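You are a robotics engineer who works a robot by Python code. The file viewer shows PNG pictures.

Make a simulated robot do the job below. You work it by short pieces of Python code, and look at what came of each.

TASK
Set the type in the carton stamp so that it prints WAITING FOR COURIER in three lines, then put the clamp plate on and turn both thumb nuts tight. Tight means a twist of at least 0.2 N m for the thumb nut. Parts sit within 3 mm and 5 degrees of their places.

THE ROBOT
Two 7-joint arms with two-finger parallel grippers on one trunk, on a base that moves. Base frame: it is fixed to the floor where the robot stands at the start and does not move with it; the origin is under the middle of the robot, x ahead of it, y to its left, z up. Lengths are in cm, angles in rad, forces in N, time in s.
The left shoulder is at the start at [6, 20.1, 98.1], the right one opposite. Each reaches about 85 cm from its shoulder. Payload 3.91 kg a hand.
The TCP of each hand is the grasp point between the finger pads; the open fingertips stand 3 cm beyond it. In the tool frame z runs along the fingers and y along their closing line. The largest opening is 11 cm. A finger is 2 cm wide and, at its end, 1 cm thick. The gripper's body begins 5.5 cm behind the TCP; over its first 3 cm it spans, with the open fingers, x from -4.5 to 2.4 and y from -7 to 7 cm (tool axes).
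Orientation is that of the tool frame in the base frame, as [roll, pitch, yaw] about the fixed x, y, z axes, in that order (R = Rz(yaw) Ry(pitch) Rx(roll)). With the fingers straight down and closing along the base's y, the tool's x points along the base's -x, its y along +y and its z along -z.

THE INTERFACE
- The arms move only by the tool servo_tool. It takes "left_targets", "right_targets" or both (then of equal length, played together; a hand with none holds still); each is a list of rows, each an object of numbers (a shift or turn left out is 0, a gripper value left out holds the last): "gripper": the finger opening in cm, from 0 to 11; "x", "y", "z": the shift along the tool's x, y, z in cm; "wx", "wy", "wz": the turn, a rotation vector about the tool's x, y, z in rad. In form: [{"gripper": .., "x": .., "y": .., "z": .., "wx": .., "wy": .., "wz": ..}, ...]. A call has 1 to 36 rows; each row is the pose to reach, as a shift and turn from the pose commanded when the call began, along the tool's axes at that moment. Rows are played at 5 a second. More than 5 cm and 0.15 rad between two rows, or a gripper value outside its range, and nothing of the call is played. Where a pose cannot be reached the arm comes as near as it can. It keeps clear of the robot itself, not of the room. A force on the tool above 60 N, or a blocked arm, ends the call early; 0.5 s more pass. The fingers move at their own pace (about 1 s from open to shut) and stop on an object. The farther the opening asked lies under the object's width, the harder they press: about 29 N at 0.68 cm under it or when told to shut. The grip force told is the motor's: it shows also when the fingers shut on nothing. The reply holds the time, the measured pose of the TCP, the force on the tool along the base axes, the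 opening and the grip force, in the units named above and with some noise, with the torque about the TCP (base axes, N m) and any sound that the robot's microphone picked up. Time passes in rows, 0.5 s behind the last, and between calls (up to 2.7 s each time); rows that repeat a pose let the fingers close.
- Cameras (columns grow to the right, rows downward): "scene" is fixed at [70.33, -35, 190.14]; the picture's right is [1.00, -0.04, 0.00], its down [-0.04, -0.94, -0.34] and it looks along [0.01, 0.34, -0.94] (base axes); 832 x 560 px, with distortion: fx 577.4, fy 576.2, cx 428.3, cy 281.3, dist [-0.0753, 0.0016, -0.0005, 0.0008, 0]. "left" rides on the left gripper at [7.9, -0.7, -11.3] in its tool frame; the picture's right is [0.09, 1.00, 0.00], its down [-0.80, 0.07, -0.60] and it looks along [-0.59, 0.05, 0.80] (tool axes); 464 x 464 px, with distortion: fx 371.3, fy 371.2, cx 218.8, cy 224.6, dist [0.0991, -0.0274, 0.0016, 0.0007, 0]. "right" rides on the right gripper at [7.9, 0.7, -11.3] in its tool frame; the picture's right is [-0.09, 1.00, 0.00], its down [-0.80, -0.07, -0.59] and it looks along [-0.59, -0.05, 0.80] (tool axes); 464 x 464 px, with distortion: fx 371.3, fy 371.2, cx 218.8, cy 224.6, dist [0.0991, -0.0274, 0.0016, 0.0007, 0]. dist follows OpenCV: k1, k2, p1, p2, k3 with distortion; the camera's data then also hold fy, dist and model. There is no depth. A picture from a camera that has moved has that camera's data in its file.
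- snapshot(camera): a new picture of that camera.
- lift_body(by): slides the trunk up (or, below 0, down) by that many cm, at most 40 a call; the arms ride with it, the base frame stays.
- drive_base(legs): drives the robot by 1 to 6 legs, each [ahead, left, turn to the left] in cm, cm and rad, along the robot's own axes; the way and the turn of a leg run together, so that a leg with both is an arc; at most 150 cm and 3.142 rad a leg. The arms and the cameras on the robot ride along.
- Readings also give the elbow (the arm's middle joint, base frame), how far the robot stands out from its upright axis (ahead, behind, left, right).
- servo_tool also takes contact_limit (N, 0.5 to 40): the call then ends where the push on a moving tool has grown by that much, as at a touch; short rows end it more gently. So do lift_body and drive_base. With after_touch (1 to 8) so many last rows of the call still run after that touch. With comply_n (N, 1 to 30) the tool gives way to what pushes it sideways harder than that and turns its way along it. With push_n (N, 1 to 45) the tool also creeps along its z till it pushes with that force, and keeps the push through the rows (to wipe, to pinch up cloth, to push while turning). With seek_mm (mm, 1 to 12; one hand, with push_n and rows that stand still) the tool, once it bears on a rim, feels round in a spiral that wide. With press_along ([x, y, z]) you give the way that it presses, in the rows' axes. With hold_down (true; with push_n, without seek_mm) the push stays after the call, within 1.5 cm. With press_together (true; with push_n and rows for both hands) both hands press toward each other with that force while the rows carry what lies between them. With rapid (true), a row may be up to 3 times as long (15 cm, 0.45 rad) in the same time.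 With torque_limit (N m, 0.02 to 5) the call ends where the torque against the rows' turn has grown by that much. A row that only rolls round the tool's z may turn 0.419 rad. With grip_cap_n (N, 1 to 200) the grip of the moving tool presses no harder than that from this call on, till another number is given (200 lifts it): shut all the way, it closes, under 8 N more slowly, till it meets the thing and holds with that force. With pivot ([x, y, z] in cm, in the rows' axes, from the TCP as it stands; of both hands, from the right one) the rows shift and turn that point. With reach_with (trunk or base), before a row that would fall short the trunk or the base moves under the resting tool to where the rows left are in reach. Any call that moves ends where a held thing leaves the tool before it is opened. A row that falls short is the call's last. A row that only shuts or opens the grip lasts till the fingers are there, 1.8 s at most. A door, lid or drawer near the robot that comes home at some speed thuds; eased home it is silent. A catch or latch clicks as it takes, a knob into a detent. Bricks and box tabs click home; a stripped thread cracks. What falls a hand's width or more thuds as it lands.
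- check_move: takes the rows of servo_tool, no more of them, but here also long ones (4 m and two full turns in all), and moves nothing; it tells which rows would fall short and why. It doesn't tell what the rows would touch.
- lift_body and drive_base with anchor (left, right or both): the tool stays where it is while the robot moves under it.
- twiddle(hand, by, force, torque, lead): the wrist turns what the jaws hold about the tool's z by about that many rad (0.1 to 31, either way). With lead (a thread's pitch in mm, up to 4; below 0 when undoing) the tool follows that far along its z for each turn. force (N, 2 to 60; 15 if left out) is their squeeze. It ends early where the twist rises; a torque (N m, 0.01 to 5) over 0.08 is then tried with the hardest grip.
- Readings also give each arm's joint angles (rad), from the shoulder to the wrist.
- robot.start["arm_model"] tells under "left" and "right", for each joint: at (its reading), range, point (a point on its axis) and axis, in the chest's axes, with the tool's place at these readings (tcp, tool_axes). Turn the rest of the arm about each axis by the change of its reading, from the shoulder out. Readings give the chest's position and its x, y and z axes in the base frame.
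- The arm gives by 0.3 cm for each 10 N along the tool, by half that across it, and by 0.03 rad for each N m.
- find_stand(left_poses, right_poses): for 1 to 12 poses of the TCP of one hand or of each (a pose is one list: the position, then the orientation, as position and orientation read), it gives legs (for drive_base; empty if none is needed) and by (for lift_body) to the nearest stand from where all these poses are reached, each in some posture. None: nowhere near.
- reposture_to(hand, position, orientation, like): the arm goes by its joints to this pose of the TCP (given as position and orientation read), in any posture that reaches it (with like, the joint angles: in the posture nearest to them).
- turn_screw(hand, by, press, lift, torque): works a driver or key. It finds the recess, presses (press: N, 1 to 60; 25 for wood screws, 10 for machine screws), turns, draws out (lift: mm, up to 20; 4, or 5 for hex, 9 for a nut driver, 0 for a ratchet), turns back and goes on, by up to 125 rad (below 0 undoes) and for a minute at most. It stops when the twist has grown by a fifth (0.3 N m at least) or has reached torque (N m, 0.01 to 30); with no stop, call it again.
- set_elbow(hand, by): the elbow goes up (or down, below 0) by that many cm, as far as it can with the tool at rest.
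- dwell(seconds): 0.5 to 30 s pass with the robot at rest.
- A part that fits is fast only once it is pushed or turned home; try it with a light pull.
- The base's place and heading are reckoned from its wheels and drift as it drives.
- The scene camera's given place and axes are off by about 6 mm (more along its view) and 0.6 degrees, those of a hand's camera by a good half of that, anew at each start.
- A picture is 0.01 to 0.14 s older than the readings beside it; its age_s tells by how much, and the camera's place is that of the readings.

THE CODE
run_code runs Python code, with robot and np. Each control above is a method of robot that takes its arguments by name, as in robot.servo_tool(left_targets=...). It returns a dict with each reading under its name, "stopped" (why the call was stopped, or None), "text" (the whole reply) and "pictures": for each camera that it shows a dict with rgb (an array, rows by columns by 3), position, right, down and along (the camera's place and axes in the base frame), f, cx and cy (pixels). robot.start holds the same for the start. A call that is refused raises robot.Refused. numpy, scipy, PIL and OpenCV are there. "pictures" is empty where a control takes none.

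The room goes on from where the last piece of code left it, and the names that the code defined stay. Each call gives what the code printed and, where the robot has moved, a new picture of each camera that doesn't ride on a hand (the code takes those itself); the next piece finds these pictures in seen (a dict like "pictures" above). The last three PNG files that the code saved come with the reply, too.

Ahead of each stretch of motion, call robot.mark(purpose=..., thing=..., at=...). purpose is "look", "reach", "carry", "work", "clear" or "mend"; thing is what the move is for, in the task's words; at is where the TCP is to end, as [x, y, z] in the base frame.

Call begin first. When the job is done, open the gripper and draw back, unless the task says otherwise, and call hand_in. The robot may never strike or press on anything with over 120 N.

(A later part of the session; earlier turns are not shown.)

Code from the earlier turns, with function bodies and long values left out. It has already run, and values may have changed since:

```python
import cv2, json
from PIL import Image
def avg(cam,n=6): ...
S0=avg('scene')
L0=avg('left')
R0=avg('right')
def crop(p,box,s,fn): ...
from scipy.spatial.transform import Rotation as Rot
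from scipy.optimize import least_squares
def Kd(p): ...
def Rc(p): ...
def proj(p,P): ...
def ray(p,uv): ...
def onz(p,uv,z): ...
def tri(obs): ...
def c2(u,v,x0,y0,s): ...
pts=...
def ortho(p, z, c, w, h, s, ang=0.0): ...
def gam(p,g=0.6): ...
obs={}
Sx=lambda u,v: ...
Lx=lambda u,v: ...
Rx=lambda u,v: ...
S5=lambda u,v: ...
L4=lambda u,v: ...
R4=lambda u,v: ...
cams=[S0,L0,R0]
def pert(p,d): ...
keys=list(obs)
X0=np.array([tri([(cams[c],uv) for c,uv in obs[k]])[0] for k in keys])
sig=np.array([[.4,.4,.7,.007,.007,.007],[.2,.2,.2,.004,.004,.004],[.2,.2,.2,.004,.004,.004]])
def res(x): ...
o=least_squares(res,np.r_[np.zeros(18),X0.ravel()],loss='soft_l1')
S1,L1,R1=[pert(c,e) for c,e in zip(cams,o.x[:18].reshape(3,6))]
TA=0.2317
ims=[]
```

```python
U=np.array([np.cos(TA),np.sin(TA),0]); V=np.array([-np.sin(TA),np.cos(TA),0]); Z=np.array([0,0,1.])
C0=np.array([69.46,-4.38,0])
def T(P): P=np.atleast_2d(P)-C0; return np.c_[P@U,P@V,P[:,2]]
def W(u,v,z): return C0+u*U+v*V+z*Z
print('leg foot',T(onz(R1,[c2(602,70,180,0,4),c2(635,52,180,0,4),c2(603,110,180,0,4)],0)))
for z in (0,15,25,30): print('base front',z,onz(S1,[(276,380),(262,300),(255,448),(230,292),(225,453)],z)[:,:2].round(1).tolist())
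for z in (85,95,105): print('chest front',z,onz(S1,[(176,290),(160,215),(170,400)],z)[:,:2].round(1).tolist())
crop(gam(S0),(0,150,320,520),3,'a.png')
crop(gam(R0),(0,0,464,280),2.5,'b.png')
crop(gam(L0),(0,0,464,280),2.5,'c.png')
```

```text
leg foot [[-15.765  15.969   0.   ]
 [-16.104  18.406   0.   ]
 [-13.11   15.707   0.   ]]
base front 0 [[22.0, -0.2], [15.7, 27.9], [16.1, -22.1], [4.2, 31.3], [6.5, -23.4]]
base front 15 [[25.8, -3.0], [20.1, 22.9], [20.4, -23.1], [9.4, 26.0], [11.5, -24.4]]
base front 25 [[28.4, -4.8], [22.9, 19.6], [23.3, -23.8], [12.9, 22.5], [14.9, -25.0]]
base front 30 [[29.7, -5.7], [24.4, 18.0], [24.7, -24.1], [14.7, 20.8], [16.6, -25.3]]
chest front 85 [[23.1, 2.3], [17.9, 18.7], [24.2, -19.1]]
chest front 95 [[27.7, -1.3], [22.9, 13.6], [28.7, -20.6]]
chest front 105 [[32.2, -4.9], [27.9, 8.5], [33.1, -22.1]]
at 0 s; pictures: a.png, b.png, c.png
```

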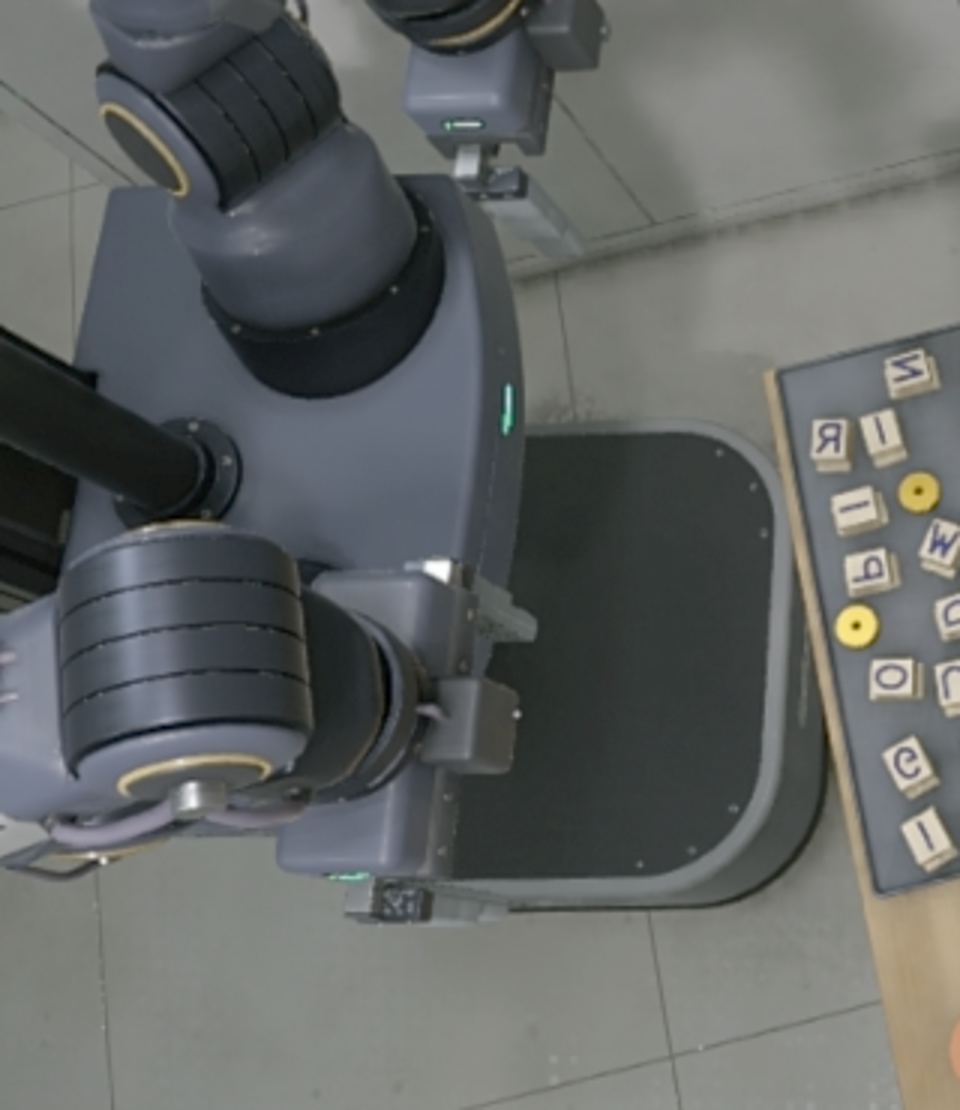

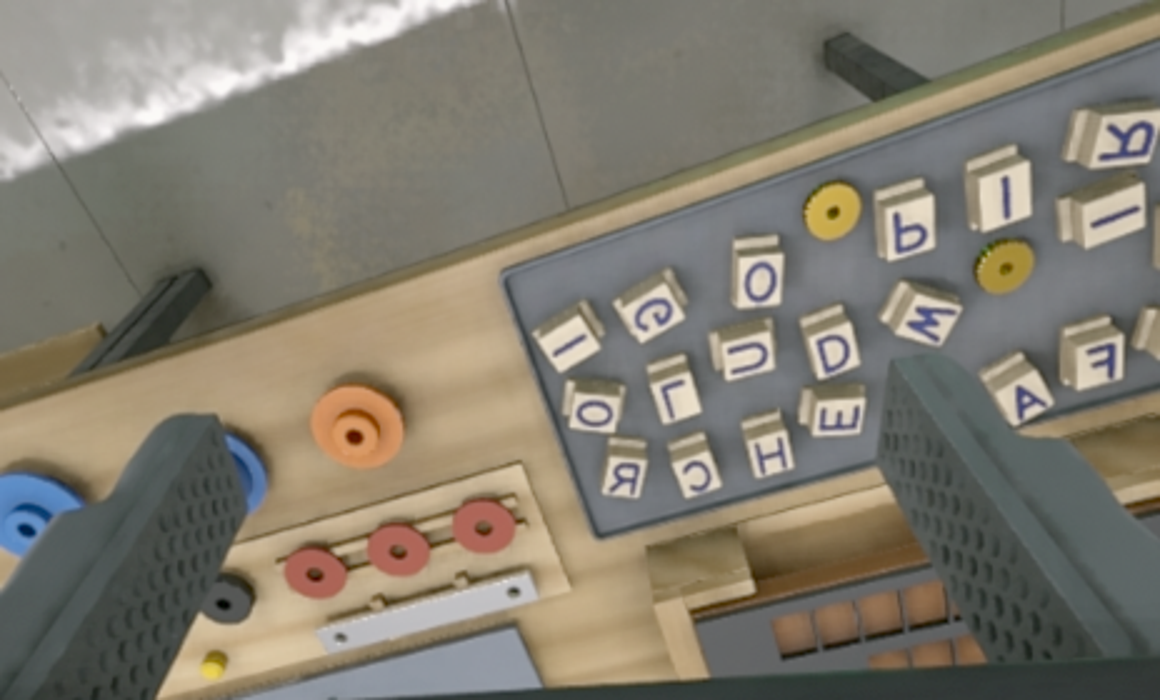

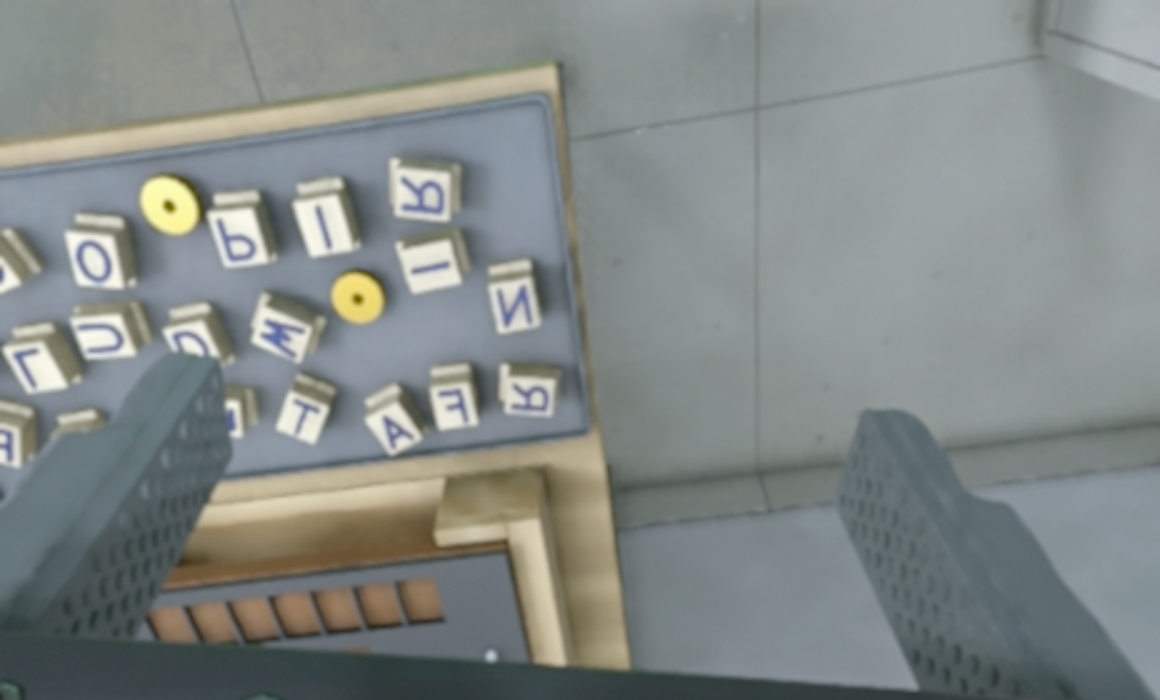

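```python
AM=robot.start['arm_model']
def fk(arm,q,allpts=False):
    m=AM[arm]; R=np.eye(3); t=np.zeros(3); P=[]
    for i in range(7):
        a=np.array(m['axis'][i]); a/=np.linalg.norm(a); p=np.array(m['point'][i])
        P.append(R@p+t)
        Ri=Rot.from_rotvec(a*(q[i]-m['at'][i])).as_matrix()
        t=R@(p-Ri@p)+t; R=R@Ri
    pos=R@np.array(m['tcp'])+t; Rt=R@np.array(m['tool_axes']).T
    return (pos,Rt,np.array(P)) if allpts else (pos,Rt)
im=gam(S0).copy(); s=3
im=cv2.resize(im[0:520,0:320],None,fx=s*0.7,fy=s*0.7,interpolation=cv2.INTER_CUBIC); s=s*0.7
ch=np.array(robot.start['chest position'])
for arm in('left','right'):
    pos,Rt,P=fk(arm,AM[arm]['at'],True)
    for q in proj(S1,np.vstack([P,pos])+ch): cv2.circle(im,tuple(((q+.5)*s-.5).round().astype(int)),4,(255,0,0),-1)
for z,c in((83,(0,255,0)),(70,(255,255,0))):
  for x in(-5,0,5,10,15,20):
    for y in (-20,0,20):
        q=proj(S1,[x,y,z])[0]; cv2.circle(im,tuple(((q+.5)*s-.5).round().astype(int)),2,c,-1)
Image.fromarray(im).save('a.png')
def tool_R(yaw_x):
    # fingers down, tool x pointing along heading yaw_x
    x=np.array([np.cos(yaw_x),np.sin(yaw_x),0]); z=np.array([0,0,-1.]); return np.c_[x,np.cross(z,x),z]
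def rpy(R): return Rot.from_matrix(R).as_euler('xyz')
lp=[list(W(17.3,13.8,91))+list(rpy(tool_R(TA+np.pi/2)))]
rp=[list(W(17.3,-13.8,91))+list(rpy(tool_R(TA-np.pi/2)))]
print(robot.find_stand(left_poses=lp,right_poses=rp)['text'])
```

```text
legs: [[37.5, -22.5, 0.0], [0.0, 0.0, 0.262]]
by: -10.0
at 0 s; pictures: scene, a.png
```

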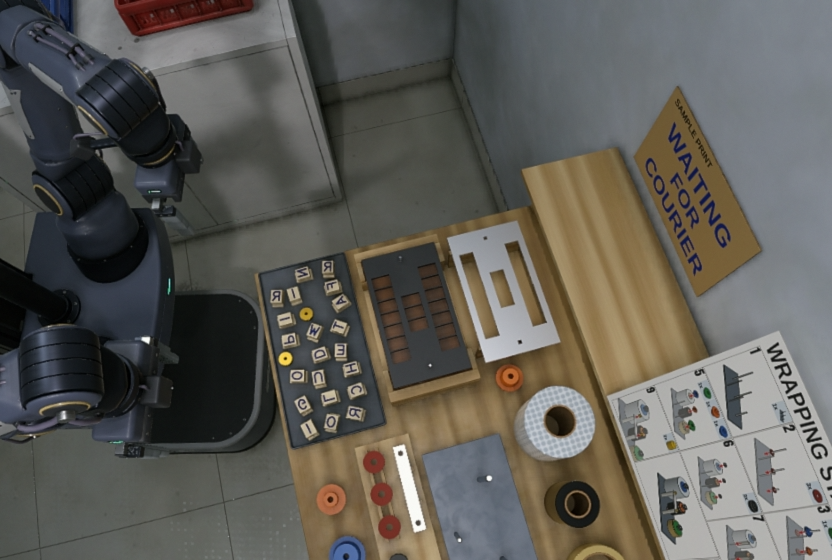

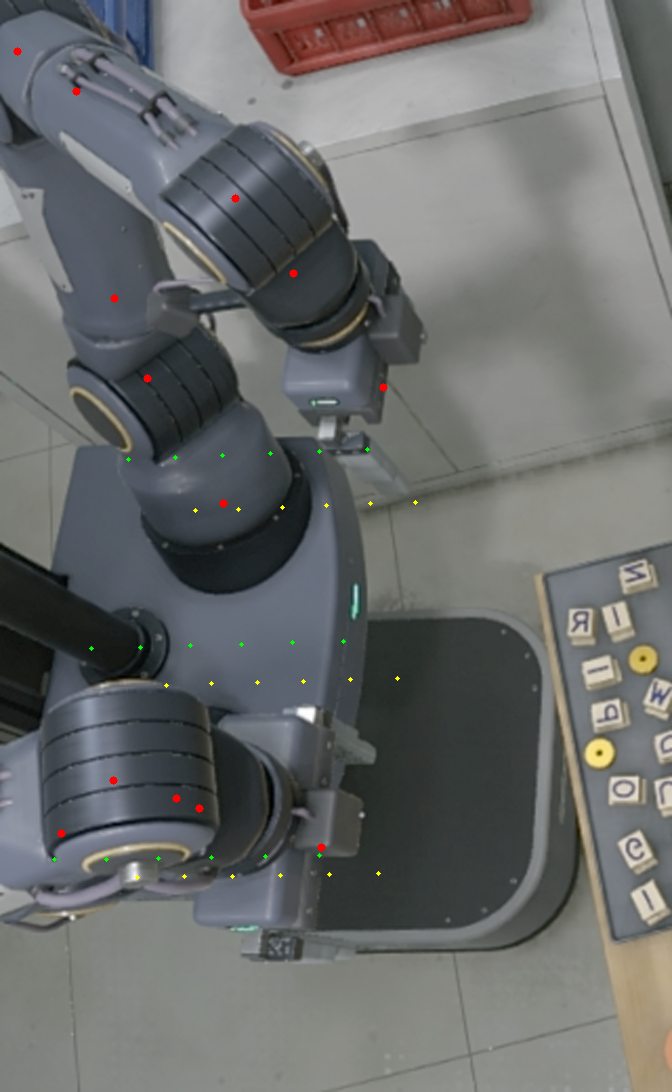

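```python
LOG=[]
def keep(r):
    global last
    last=r; LOG.append({k:v for k,v in r.items() if k!='pictures'}); return r
tgt=W(-57,14,0)[:2]-np.array([0.11,0.21])
a=TA/2; d=np.array([[np.cos(a),np.sin(a)],[-np.sin(a),np.cos(a)]])@tgt*(a/np.sin(a))
print(d)
robot.mark(purpose='reach',thing='type in the tray',at=[float(x) for x in W(-20,-10.5,118.5)])
r=keep(robot.drive_base(legs=[[float(d[0]),float(d[1]),TA]]))
print(r['text'])
Sa=avg('scene',3); La=avg('left',3); Ra=avg('right',3)
Image.fromarray(np.hstack([La['rgb'],Ra['rgb']])).resize((1856,928),Image.BICUBIC).save('a.png')
```

```text
[10.141 -5.27 ]
clock: 1.6
left_position: [45.06, 10.87, 117.39]
left_orientation: [-3.142, -0.003, -2.908]
left_force: [-0.7, 0.3, 0.5]
left_torque: [-0.02, 0.02, 0.0]
left_grip_width: 11.01
left_finger_force: 0.1
left_joint angles: [-0.555, 0.286, 0.199, 1.274, -0.318, 1.822, 0.71]
left_elbow: [18.1, 25.01, 130.2]
right_position: [52.48, -19.46, 118.4]
right_orientation: [3.139, -0.002, -2.91]
right_force: [0.4, -1.3, -0.4]
right_torque: [0.0, 0.03, 0.0]
right_grip_width: 10.98
right_finger_force: 0.0
right_joint angles: [0.017, 0.063, 0.353, 1.309, -0.368, 1.873, 0.244]
right_elbow: [25.64, -33.4, 129.73]
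trunk travel left (down, up): [-42.5, 16.5]
robot x, y, heading: [10.67, -4.2, 0.233]
stands out: [42.5, 28.7, 34.4, 38.9]
chest position: [10.69, -4.2, 98.02]
chest axes: [[0.9727, 0.2319, -0.0016], [-0.2319, 0.9727, 0.0005], [0.0017, -0.0001, 1.0]]
at 2 s; pictures: scene, a.png
```

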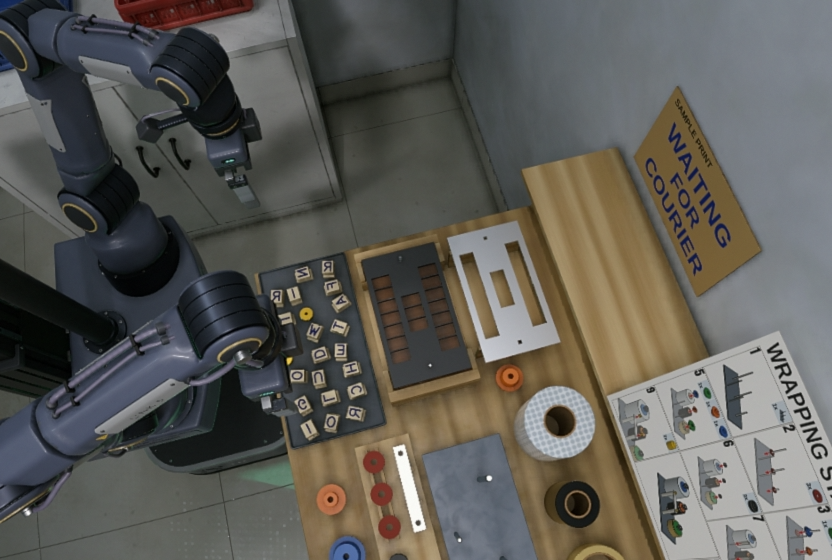

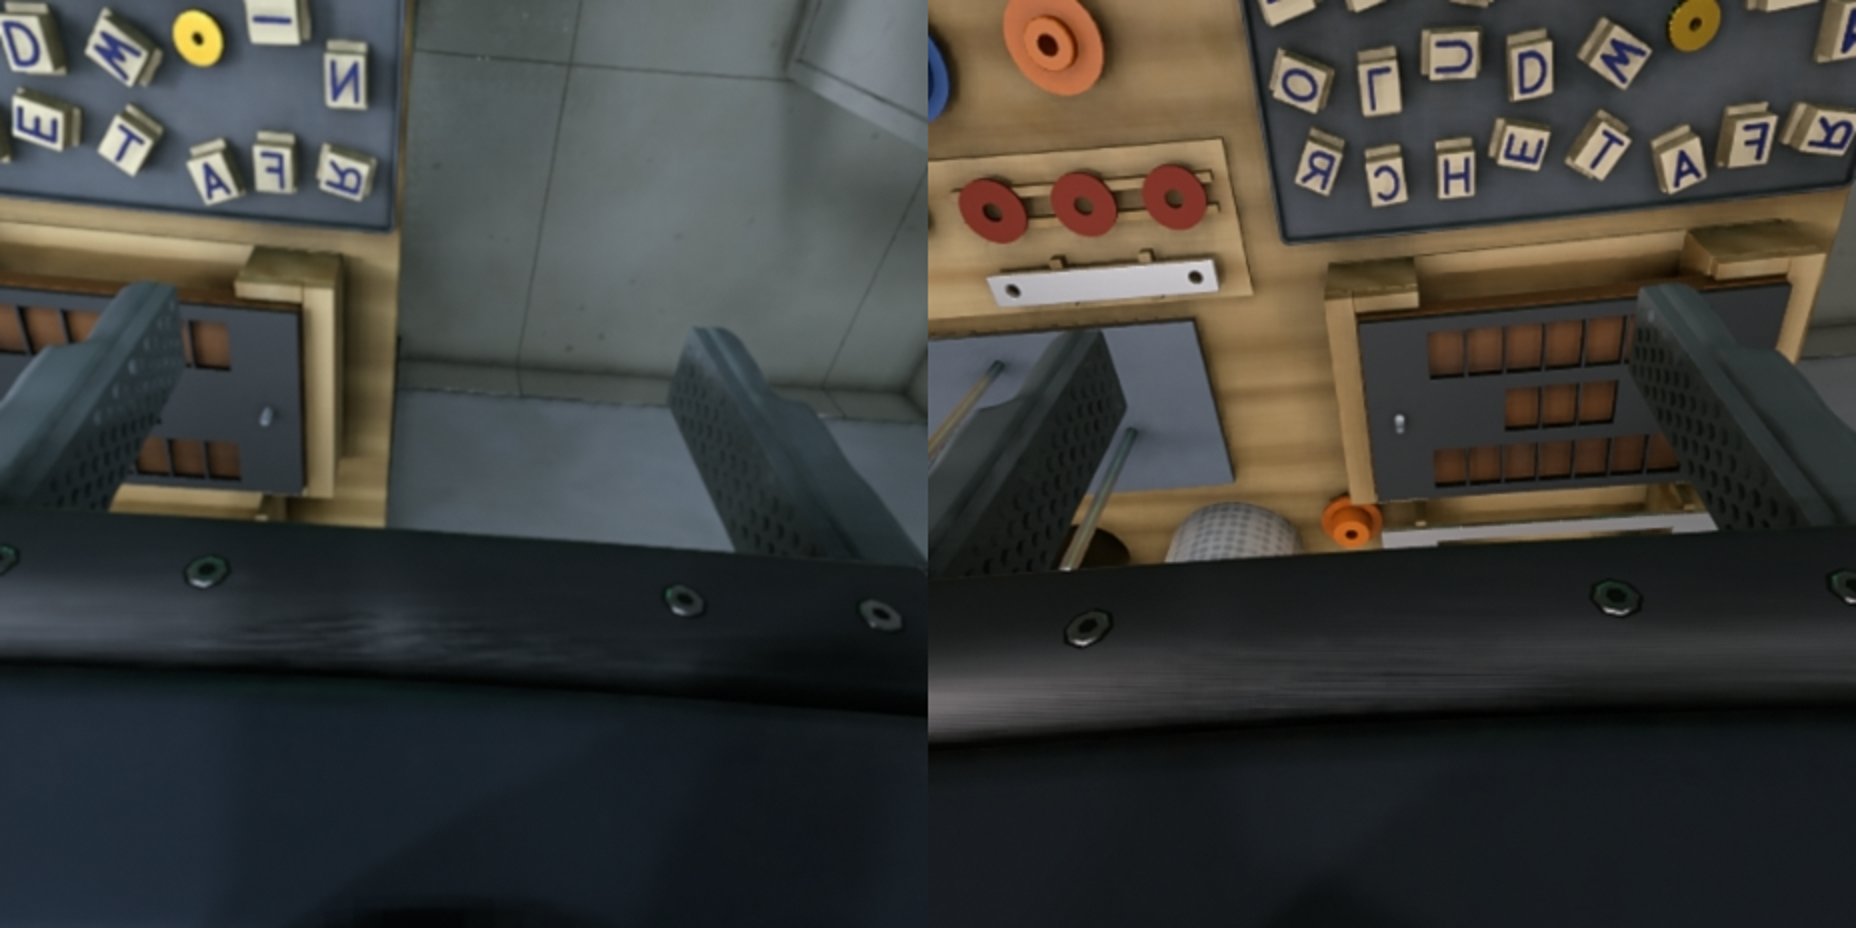

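```python
from scipy.ndimage import map_coordinates, gaussian_filter
imo,bk,fw=ortho(S1,82.85,(50.7,-8.7),38,18,36,TA)
raw={'R1':(147,140,78),'F':(296,138,180),'A':(422,101,202),'T':(598,155,146),'E':(768,178,79),'H':(910,135,0),'C':(1062,135,183),'R2':(1210,180,153),
'N':(143,323,2),'W':(584,328,52),'D':(757,323,184),'U':(911,366,-92),'L':(1062,323,0),'O2':(1226,343,64),'I1':(280,412,93),'R3':(268,538,76),'I2':(450,508,0),'P':(603,508,0),'O1':(865,502,-12),'G':(1063,505,-74),'I3':(1228,500,106)}
PC={k:np.r_[bk(u,v),TA+np.radians(a)] for k,(u,v,a) in raw.items()}
def gray(p):
    if 'g' not in p: p['g']=p['rgb'].astype(float)@np.array([.45,.45,.1])
    return p['g']
def rectpts(x,y,z,th,hl,hw,n=7,m=0.8):
    # points on the 4 edges, with outward normals and tangents; long axis along th
    e=np.array([np.cos(th),np.sin(th),0]); f=np.array([-np.sin(th),np.cos(th),0]); c=np.array([x,y,z]); t=np.linspace(-m,m,n)[:,None]
    P=np.vstack([c+hl*e+t*hw*f,c-hl*e+t*hw*f,c+hw*f+t*hl*e,c-hw*f+t*hl*e])
    N=np.repeat([e,-e,f,-f],n,0); Tn=np.repeat([f,f,e,e],n,0)
    return P,N,Tn
def findedges(p,P,N,Tn,rad,pol=-1,img=None,thr=6,mask=None):
    g=gray(p) if img is None else img
    a=proj(p,P); t=proj(p,P+0.05*Tn)-a; t/=np.linalg.norm(t,axis=1,keepdims=True)
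    n=np.c_[t[:,1],-t[:,0]]; sg=np.sign(((proj(p,P+0.05*N)-a)*n).sum(1)); n*=sg[:,None]
    s=np.arange(-rad-1,rad+1.01,0.25)
    prof=0
    for o in(-.7,0,.7):
        q=a[:,None,:]+s[None,:,None]*n[:,None,:]+o*t[:,None,:]
        prof=prof+map_coordinates(g,[q[...,1],q[...,0]],order=3,mode='nearest')/3
    d=(prof[:,4:]-prof[:,:-4]); ss=s[2:-2]
    d=np.abs(d) if (np.isscalar(pol) and pol==0) else d*(pol if np.isscalar(pol) else pol[:,None])
    i=d[:,1:-1].argmax(1)+1; k=np.arange(len(i)); y0,y1,y2=d[k,i-1],d[k,i],d[k,i+1]
    off=ss[i]+0.25*np.clip(0.5*(y0-y2)/np.minimum(y0-2*y1+y2,-1e-6),-1,1)
    H,Wd=g.shape
    ok=(y1>thr)&(i>1)&(i<d.shape[1]-2)&(a[:,0]>3)&(a[:,0]<Wd-4)&(a[:,1]>3)&(a[:,1]<H-4)
    if mask is not None:
        ai=np.clip(a.round().astype(int),0,[Wd-1,H-1]); ok&=~mask[ai[:,1],ai[:,0]]
    return a+off[:,None]*n,n,ok,y1
def inner_bright(p,P,N,thr):
    q=proj(p,P-0.12*N); return map_coordinates(gray(p),[q[:,1],q[:,0]],order=1,mode='constant')>thr
ZT=82.85; HL=1.3; HW=1.1
def fitpiece(views,x,z,rads=(2.5,1.5,1.2),thr=120):
    x=np.array(x,float)
    for rad in rads:
        M=[]
        for p in views:
            P,N,Tn=rectpts(x[0],x[1],z,x[2],HL,HW); e,n,ok,w=findedges(p,P,N,Tn,rad,thr=12); ok&=inner_bright(p,P,N,thr); M.append((p,e,n,ok))
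        def f(y):
            P=rectpts(y[0],y[1],z,y[2],HL,HW)[0]
            return np.concatenate([((proj(p,P)-e)*n).sum(1)[ok] for p,e,n,ok in M]+[(y-x)*0.3])
        o=least_squares(f,x,loss='cauchy',f_scale=0.4); x=o.x
    return x,len(o.fun)-3,np.sqrt(np.mean(o.fun**2))
for k in PC:
    x,n,e=fitpiece([L1,R1],PC[k],ZT); print(k,T(np.r_[x[:2],0])[0,:2].round(2),np.degrees(x[2]-TA).round(1),n,round(e,2),(x-PC[k]).round(2)); PC[k]=x
def draw(p,polys,box,s,fn,g=1.0,col=(255,0,0)):
    im=np.array(Image.fromarray(gam(p,g)).crop(box).resize((int((box[2]-box[0])*s),int((box[3]-box[1])*s)),Image.BICUBIC))
    for P in polys:
        q=(proj(p,P)-box[:2]+.5)*s-.5
        if np.abs(q).max()<1e4: cv2.polylines(im,[(q*16).round().astype(np.int32)],True,col,1,cv2.LINE_AA,4)
    if fn: Image.fromarray(im).save(fn)
    return im
def rect(x,y,z,th,hl,hw):
    e=np.array([np.cos(th),np.sin(th),0]); f=np.array([-np.sin(th),np.cos(th),0]); c=np.array([x,y,z])
    return np.array([c+hl*e+hw*f,c+hl*e-hw*f,c-hl*e-hw*f,c-hl*e+hw*f])
draw(Ra,[rect(x[0],x[1],ZT,x[2],HL,HW) for x in PC.values()],(150,0,464,280),4.5,'a.png',0.7);
```

```text
R1 [-14.19  15.09] 77.1 24 0.19 [-0.05  0.07 -0.02]
F [-14.17  10.86] 180.4 55 0.29 [-0.07 -0.03  0.01]
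A [-13.24   7.22] 200.4 54 0.37 [-0.13 -0.18 -0.03]
T [-14.66   2.5 ] 145.4 28 0.14 [-0.09 -0.   -0.01]
E [-15.27  -2.23] 75.1 38 0.45 [-0.07 -0.   -0.07]
H [-14.13  -6.19] 0.4 27 0.08 [-0.11 -0.03  0.01]
C [-14.13 -10.45] 184.2 26 0.08 [-0.11 -0.06  0.02]
R2 [-15.31 -14.5 ] 154.2 30 0.23 [-0.05  0.01  0.02]
N [-19.3   15.12] 2.3 28 0.14 [-0.06 -0.01  0.  ]
W [-19.39   2.84] 55.3 52 0.3 [-0.   -0.03  0.06]
D [-19.28  -1.92] 183.6 41 0.39 [-0.05  0.   -0.01]
U [-20.46  -6.17] -92.5 56 0.43 [-0.04  0.04 -0.01]
L [-19.29 -10.44] 2.1 44 0.34 [-0.04 -0.04  0.04]
O2 [-19.86 -14.93] 63.9 28 0.15 [-0.07  0.02 -0.  ]
I1 [-21.82  11.26] 94.1 56 0.16 [-0.09 -0.08  0.02]
R3 [-25.2   11.65] 76.5 42 0.13 [0.01 0.01 0.01]
I2 [-24.41   6.61] 1.5 56 0.28 [-0.04  0.01  0.03]
P [-24.41   2.35] -2.2 56 0.35 [-0.03  0.   -0.04]
O1 [-24.24  -4.9 ] -13.1 56 0.5 [-0.04  0.03 -0.02]
G [-24.36 -10.48] -75.8 29 0.42 [-0.06 -0.05 -0.03]
I3 [-24.15 -15.08] 104.6 28 0.06 [ 0.02 -0.06 -0.02]
at 2 s; pictures: a.png
```

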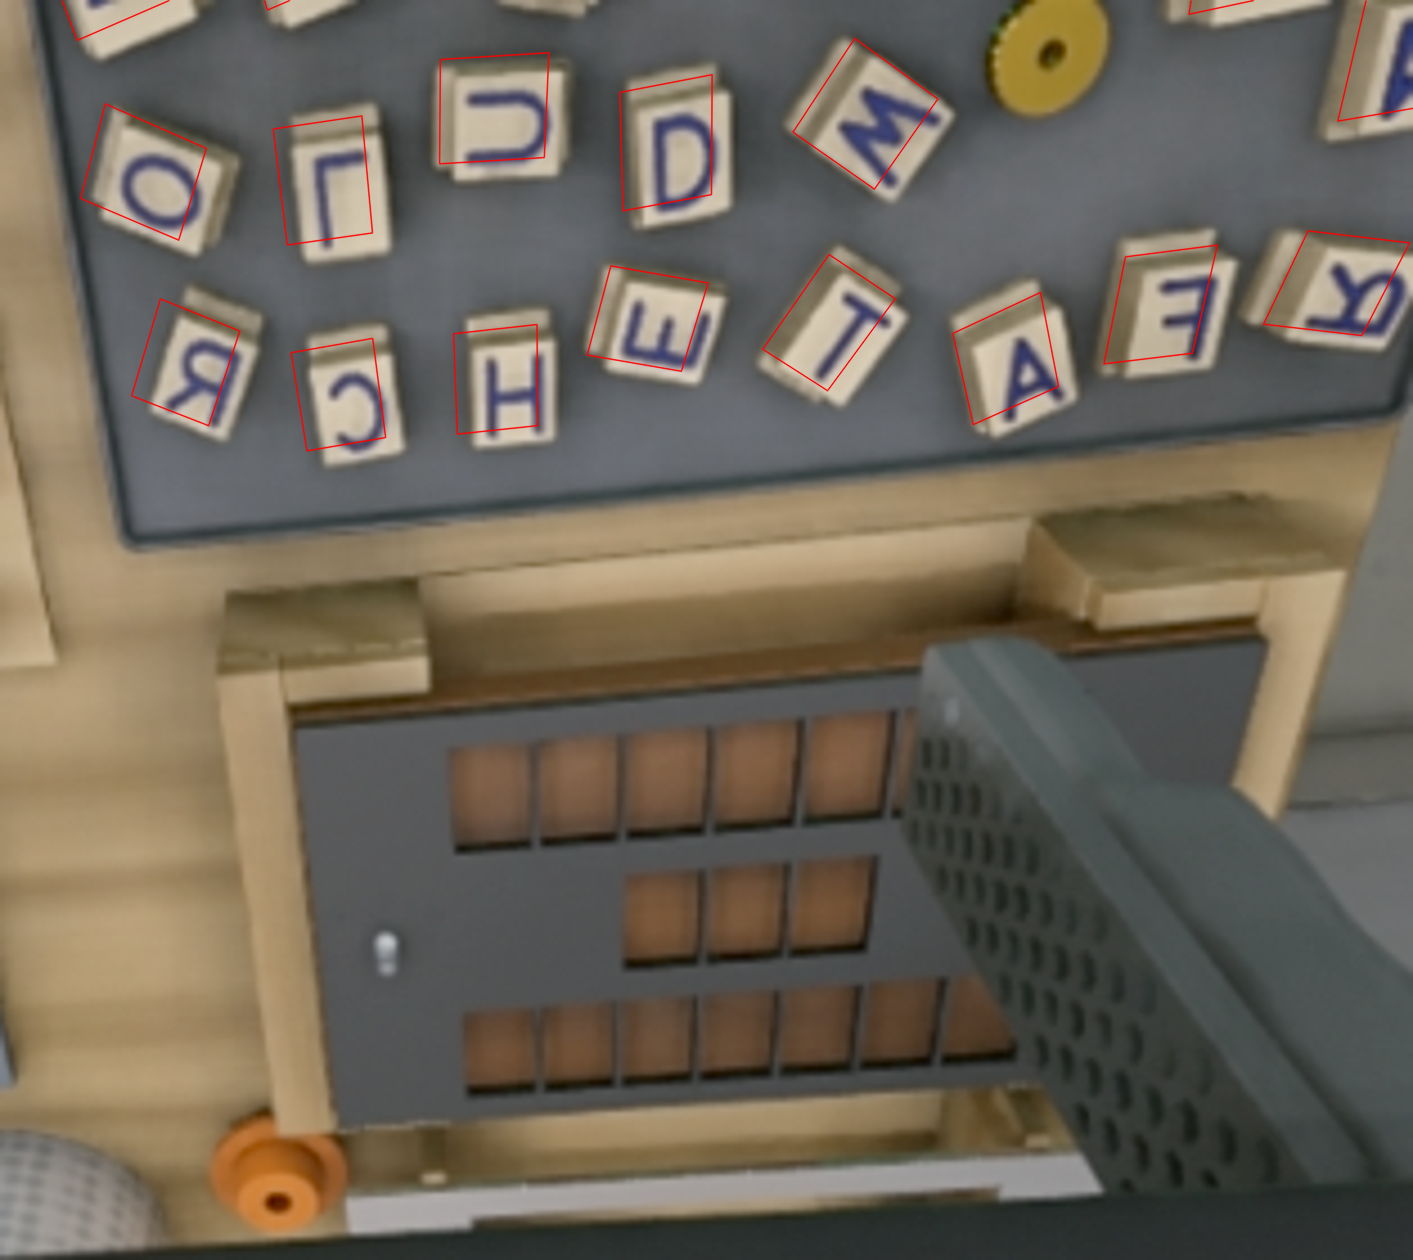

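```python
def shiftall(PC,s):
    c=np.array([50.7,-8.7]); R=np.array([[np.cos(s[2]),-np.sin(s[2])],[np.sin(s[2]),np.cos(s[2])]])
    return {k:np.r_[c+R@(x[:2]-c)+s[:2],x[2]+s[2]] for k,x in PC.items()}
seeA={'O2':(162,190),'U':(507,126),'H':(513,395),'R2':(205,380),'A':(1028,375),'R1':(1350,298),'W':(888,134)}
for k,(u,v) in seeA.items(): print(k,onz(Ra,c2(u,v,150,0,4.5),ZT)[0,:2]-PC[k][:2])
sh=np.mean([onz(Ra,c2(u,v,150,0,4.5),ZT)[0,:2]-PC[k][:2] for k,(u,v) in seeA.items()],0)
PC0=dict(PC); PC=shiftall(PC0,np.r_[sh,0])
for k in ['O2','L','U','D','W','R2','C','H','E','T','A','F']:
    x,n,e=fitpiece([Ra],PC[k],ZT); print(k,(x-PC[k]).round(3),n,round(e,2))
NUT={'n1':np.array([44.397,-11.099])+sh,'n2':np.array([48.094,-2.26])+sh}
def polydist(A,B):
    def pd(P,Q):
        d=1e9
        for i in range(len(Q)):
            a,b=Q[i],Q[(i+1)%len(Q)]; t=np.clip((P-a)@(b-a)/((b-a)@(b-a)),0,1); d=min(d,np.linalg.norm(P-a-t[:,None]*(b-a),axis=1).min())
        return d
    ar,_=cv2.intersectConvexConvex(A.astype(np.float32),B.astype(np.float32))
    return -ar if ar>0 else min(pd(A,B),pd(B,A))
def clear(k,op=3.4,th=1.15):
    x=PC[k]; e=np.array([np.cos(x[2]),np.sin(x[2])]); out=[]
    for s in(1,-1):
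        c=x[:2]+s*e*(op/2+th/2); F=rect(c[0],c[1],0,x[2],th/2,1.0)[:,:2]
        for j,y in PC.items():
            if j!=k:
                d=polydist(F,rect(y[0],y[1],0,y[2],HL,HW)[:,:2])
                if d<0.7: out.append((j,round(d,2)))
        for j,y in NUT.items():
            a=np.linspace(0,2*np.pi,16,endpoint=False); d=polydist(F,y+1.35*np.c_[np.cos(a),np.sin(a)])
            if d<0.7: out.append((j,round(d,2)))
    return out
for k in PC: print(k,clear(k))
```

```text
O2 [0.298 0.515]
U [0.306 0.427]
H [0.317 0.543]
R2 [0.343 0.583]
A [0.299 0.74 ]
R1 [0.278 0.551]
W [0.313 0.715]
O2 [ 0.022 -0.086  0.024] 28 0.18
L [ 0.023 -0.062 -0.001] 28 0.11
U [-0.002 -0.146 -0.002] 27 0.13
D [-0.011 -0.031  0.021] 28 0.12
W [-0.058 -0.031  0.005] 28 0.09
R2 [ 0.037 -0.063 -0.003] 28 0.09
C [ 0.02  -0.027  0.015] 28 0.1
H [ 0.    -0.028 -0.005] 28 0.14
E [-0.024 -0.016  0.011] 28 0.08
T [ 0.057 -0.075  0.007] 27 0.14
A [-0.039  0.065 -0.   ] 28 0.08
F [-0.036  0.077  0.007] 28 0.13
R1 [('F', np.float64(0.13))]
F []
A []
T [('W', np.float64(0.17))]
E [('T', np.float64(0.4)), ('H', -0.04)]
H []
C []
R2 [('O2', np.float64(0.08))]
N []
W []
D [('E', -0.05)]
U [('L', np.float64(0.28)), ('D', np.float64(0.21))]
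L []
O2 [('L', np.float64(0.39))]
I1 [('N', np.float64(0.45)), ('n2', np.float64(0.2))]
R3 []
I2 [('n2', -0.04)]
P [('W', np.float64(0.52))]
O1 [('U', -0.11)]
G [('I3', np.float64(0.36))]
I3 [('G', np.float64(0.36))]
at 2 s; pictures: none, as the robot has not moved
```

```python
from scipy.interpolate import PchipInterpolator
def meas(arm,r=None):
    r=r or last
    return np.array(r[arm+'_position'],float),Rot.from_euler('xyz',r[arm+'_orientation']).as_matrix()
CMD={a:meas(a) for a in('left','right')}
def rows_from(arm,poses,grips=None):
    p0,R0_=CMD[arm]; out=[]
    for i,(p,R) in enumerate(poses):
        d=R0_.T@(p-p0); w=Rot.from_matrix(R0_.T@R).as_rotvec()
        row=dict(x=float(d[0]),y=float(d[1]),z=float(d[2]),wx=float(w[0]),wy=float(w[1]),wz=float(w[2]))
        if grips is not None and grips[i] is not None: row['gripper']=float(grips[i])
        out.append(row)
    return out
def heading(R):
    h=np.arctan2(R[1,0],R[0,0]); return (h-TA)%(2*np.pi)+TA     # cam-near = TA+pi
def ease(n):
    t=np.arange(1,n+1)/n; return 0.35*t+0.65*(3*t**2-2*t**3)
def line(arm,p1,h1,n=None,vmax=3.2,wmax=0.135,start=None):
    p0,R0_=start or CMD[arm]; h0=heading(R0_); p1=np.asarray(p1,float)
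    if n is None: n=int(np.ceil(1.33*max(np.linalg.norm(p1-p0)/vmax,abs(h1-h0)/wmax,1)))
    E=Rot.from_matrix(R0_@tool_R(h0).T).as_rotvec()
    return [(p0+s*(p1-p0),Rot.from_rotvec(E*(1-s)).as_matrix()@tool_R(h0+s*(h1-h0))) for s in ease(n)]
def play(right=None,left=None,gr=None,gl=None,check=False,**kw):
    a={}
    if right is not None: a['right_targets']=rows_from('right',right,gr)
    if left is not None: a['left_targets']=rows_from('left',left,gl)
    if check: return robot.check_move(**a)
    r=keep(robot.servo_tool(**a,**kw))
    for arm,ps in(('right',right),('left',left)):
        if ps is not None: CMD[arm]=ps[-1] if r['stopped'] is None else meas(arm)
    return r
def mark(purpose,thing,at): robot.mark(purpose=purpose,thing=thing,at=[round(float(x),2) for x in at])
def brief(arm='right'):
    p,R=meas(arm); pc,Rcm=CMD[arm]
    print(arm,'t',last['clock'],'T',T(p)[0].round(2),'psi',round(np.degrees(heading(R)-TA-np.pi),1),'err',(p-pc).round(2),Rot.from_matrix(R@Rcm.T).as_rotvec().round(4),'F',last[arm+'_force'],'grip',last[arm+'_grip_width'],last[arm+'_finger_force'],'q',last[arm+'_joint angles'],'stopped',last['stopped'])
xW=PC['W']; hW=xW[2]+np.pi/2
pR=np.r_[xW[:2],100.0]
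rr=line('right',pR,hW); ll=line('left',W(-24,39,116),TA+np.pi,n=len(rr))
print(len(rr),play(rr,ll,check=True)['text'])
for (u,v,z,psi) in [(4.5,-7.3,91,-90),(4.5,-7.3,91,90),(4.5,7.3,96,90),(4.5,7.3,96,-90),(-19.3,15.1,84.6,-88),(-19.3,15.1,84.6,92),(-24.4,6.6,84.6,90),(-24.4,6.6,84.6,-90),(-24,-15,84.6,14),(-25.2,11.6,84.6,-13)]:
    print(u,v,psi,play(line('right',W(u,v,z),TA+np.pi+np.radians(psi)),check=True)['text'])
```

```text
10 every row is in reach
4.5 -7.3 -90 every row is in reach
4.5 -7.3 90 every row is in reach
4.5 7.3 90 every row is in reach
4.5 7.3 -90 every row is in reach
-19.3 15.1 -88 every row is in reach
-19.3 15.1 92 every row is in reach
-24.4 6.6 90 every row is in reach
-24.4 6.6 -90 every row is in reach
-24 -15 14 every row is in reach
-25.2 11.6 -13 every row is in reach
at 2 s; pictures: scene
```

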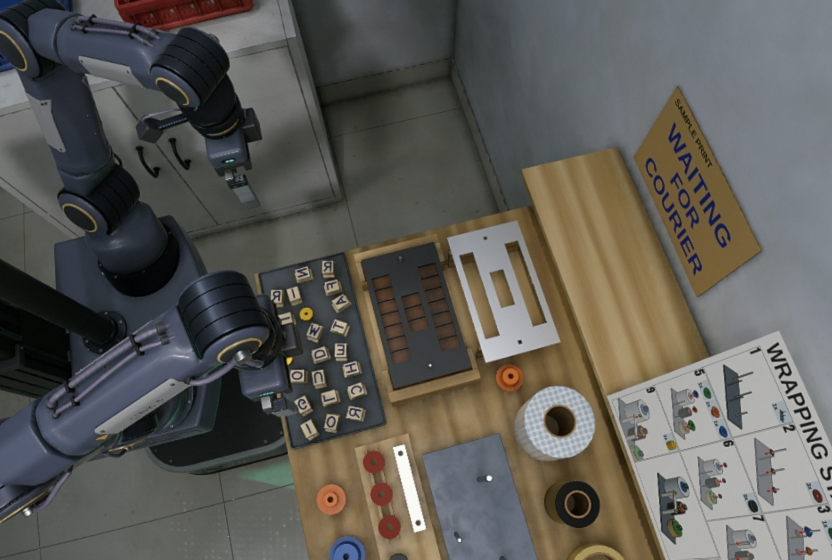

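```python
VIEWS=[]
def look(arm='right',n=3,tag=''):
    p=avg(arm,n); p['arm']=arm; p['tag']=tag; p['tool']=meas(arm); p['grip']=last[arm+'_grip_width']; p['cmd']=CMD[arm]; VIEWS.append(p); return p
Ra.update(arm='right',tag='start',tool=meas('right'),grip=10.98,cmd=CMD['right']); VIEWS.append(Ra)
La.update(arm='left',tag='start',tool=meas('left'),grip=11.0,cmd=CMD['left'])
mark('reach','type W',pR)
r=play(rr,ll,gr=np.linspace(10,3.6,len(rr))); brief(); brief('left')
p=look(tag='W_mid')
draw(p,[rect(x[0],x[1],ZT,x[2],HL,HW) for x in PC.values()],(0,0,464,300),3,'a.png',0.8);
```

```text
right t 4.7 T [-18.93   3.49 100.1 ] psi -34.4 err [-0.02  0.16  0.1 ] [0.003 0.003 0.006] F [0.5, 0.3, -0.4] grip 3.6 0.0 q [-0.175, 0.281, 0.372, 1.799, -0.414, 1.292, 1.304] stopped None
left t 4.7 T [-23.93  39.14 116.12] psi 0.1 err [0.03 0.15 0.12] [0.    0.001 0.002] F [-0.2, -0.5, -0.1] grip 11.01 0.0 q [-0.286, -0.068, 0.009, 1.501, -0.344, 1.803, 0.232] stopped None
at 5 s; pictures: scene, a.png
```

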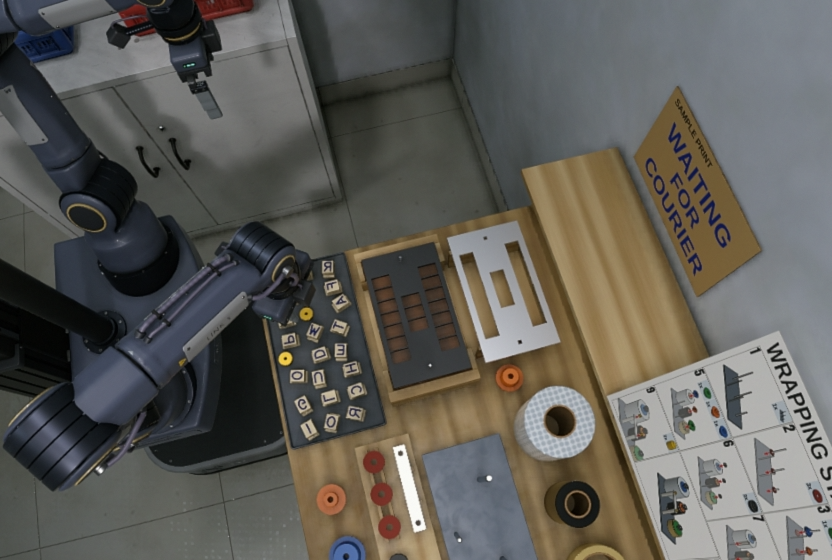

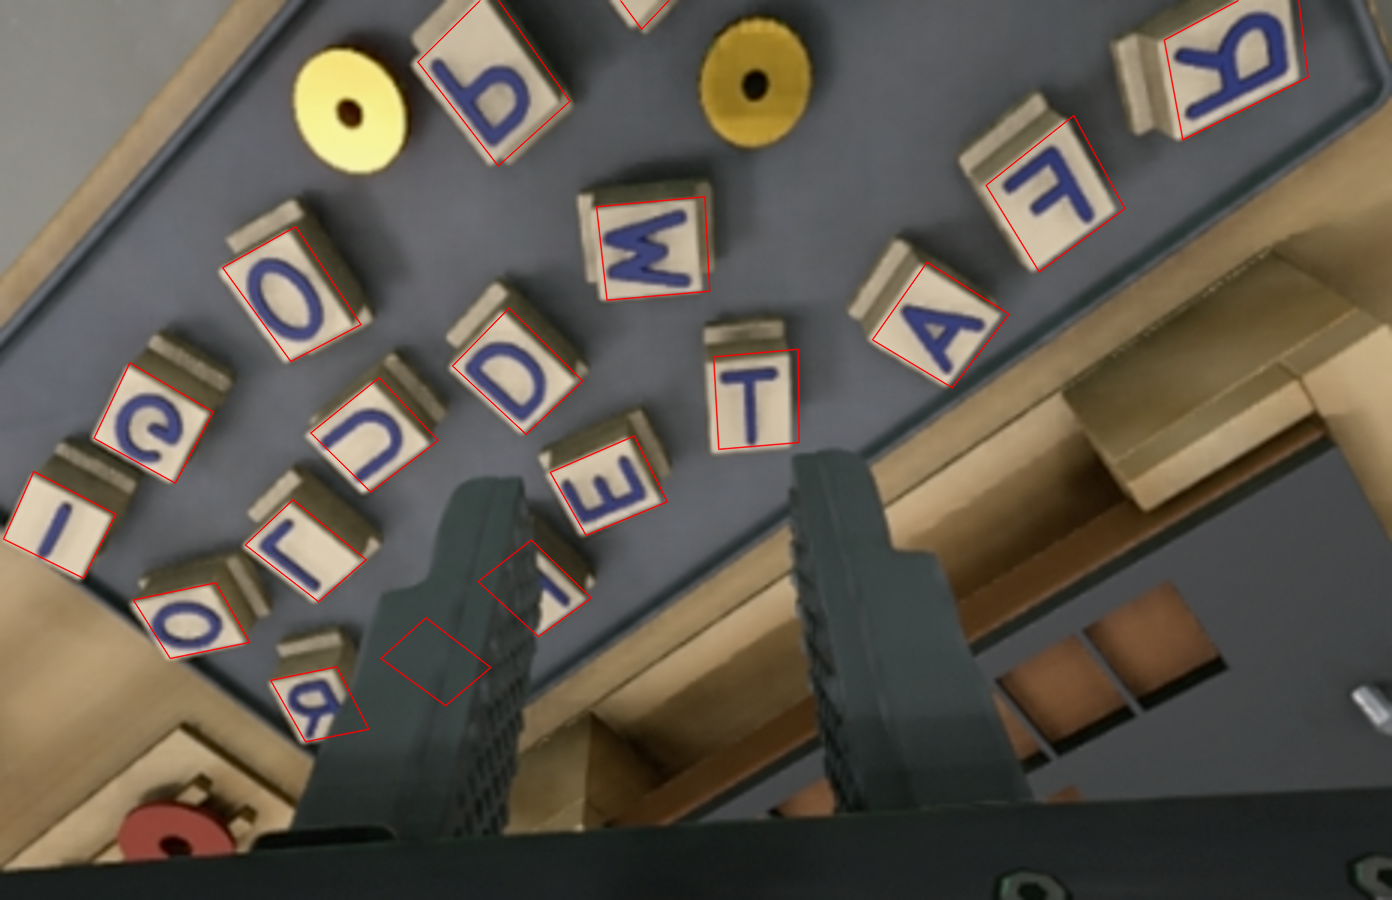

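```python
for v in VIEWS:
    tp,tR=v['tool']; print(v['arm'],tR.T@(v['position']-tp),(Rc(v)@tR).round(4).tolist())
x,n,e=fitpiece([p],PC['W'],ZT); print(x-PC['W'],n,e); PC['W']=x
xW=PC['W']; hW=xW[2]+np.pi/2
pR=np.r_[xW[:2],ZT+3+1.6]
mark('reach','type W',pR)
rr=line('right',pR,hW)
r=play(rr); brief()
p=look(tag='W_hover')
draw(p,[rect(x[0],x[1],ZT,x[2],HL,HW) for x in PC.values()],(0,0,464,300),3,'a.png',0.8);
```

```text
right [  7.912   0.688 -11.342] [[-0.0882, 0.9961, -0.0008], [-0.8007, -0.0714, -0.5949], [-0.5926, -0.0518, 0.8038]]
right [  7.971   0.666 -11.237] [[-0.0906, 0.9959, 0.0003], [-0.799, -0.0725, -0.597], [-0.5945, -0.0544, 0.8023]]
[-0.059 -0.193  0.014] 28 0.3929653219448678
right t 6.4 T [-19.17   3.31  87.67] psi -34.0 err [-0.15  0.12  0.22] [-0.004  0.    -0.001] F [0.3, 0.2, -0.3] grip 3.6 0.0 q [-0.15, 0.464, 0.269, 2.009, -0.572, 0.913, 1.401] stopped None
at 6 s; pictures: scene, a.png
```

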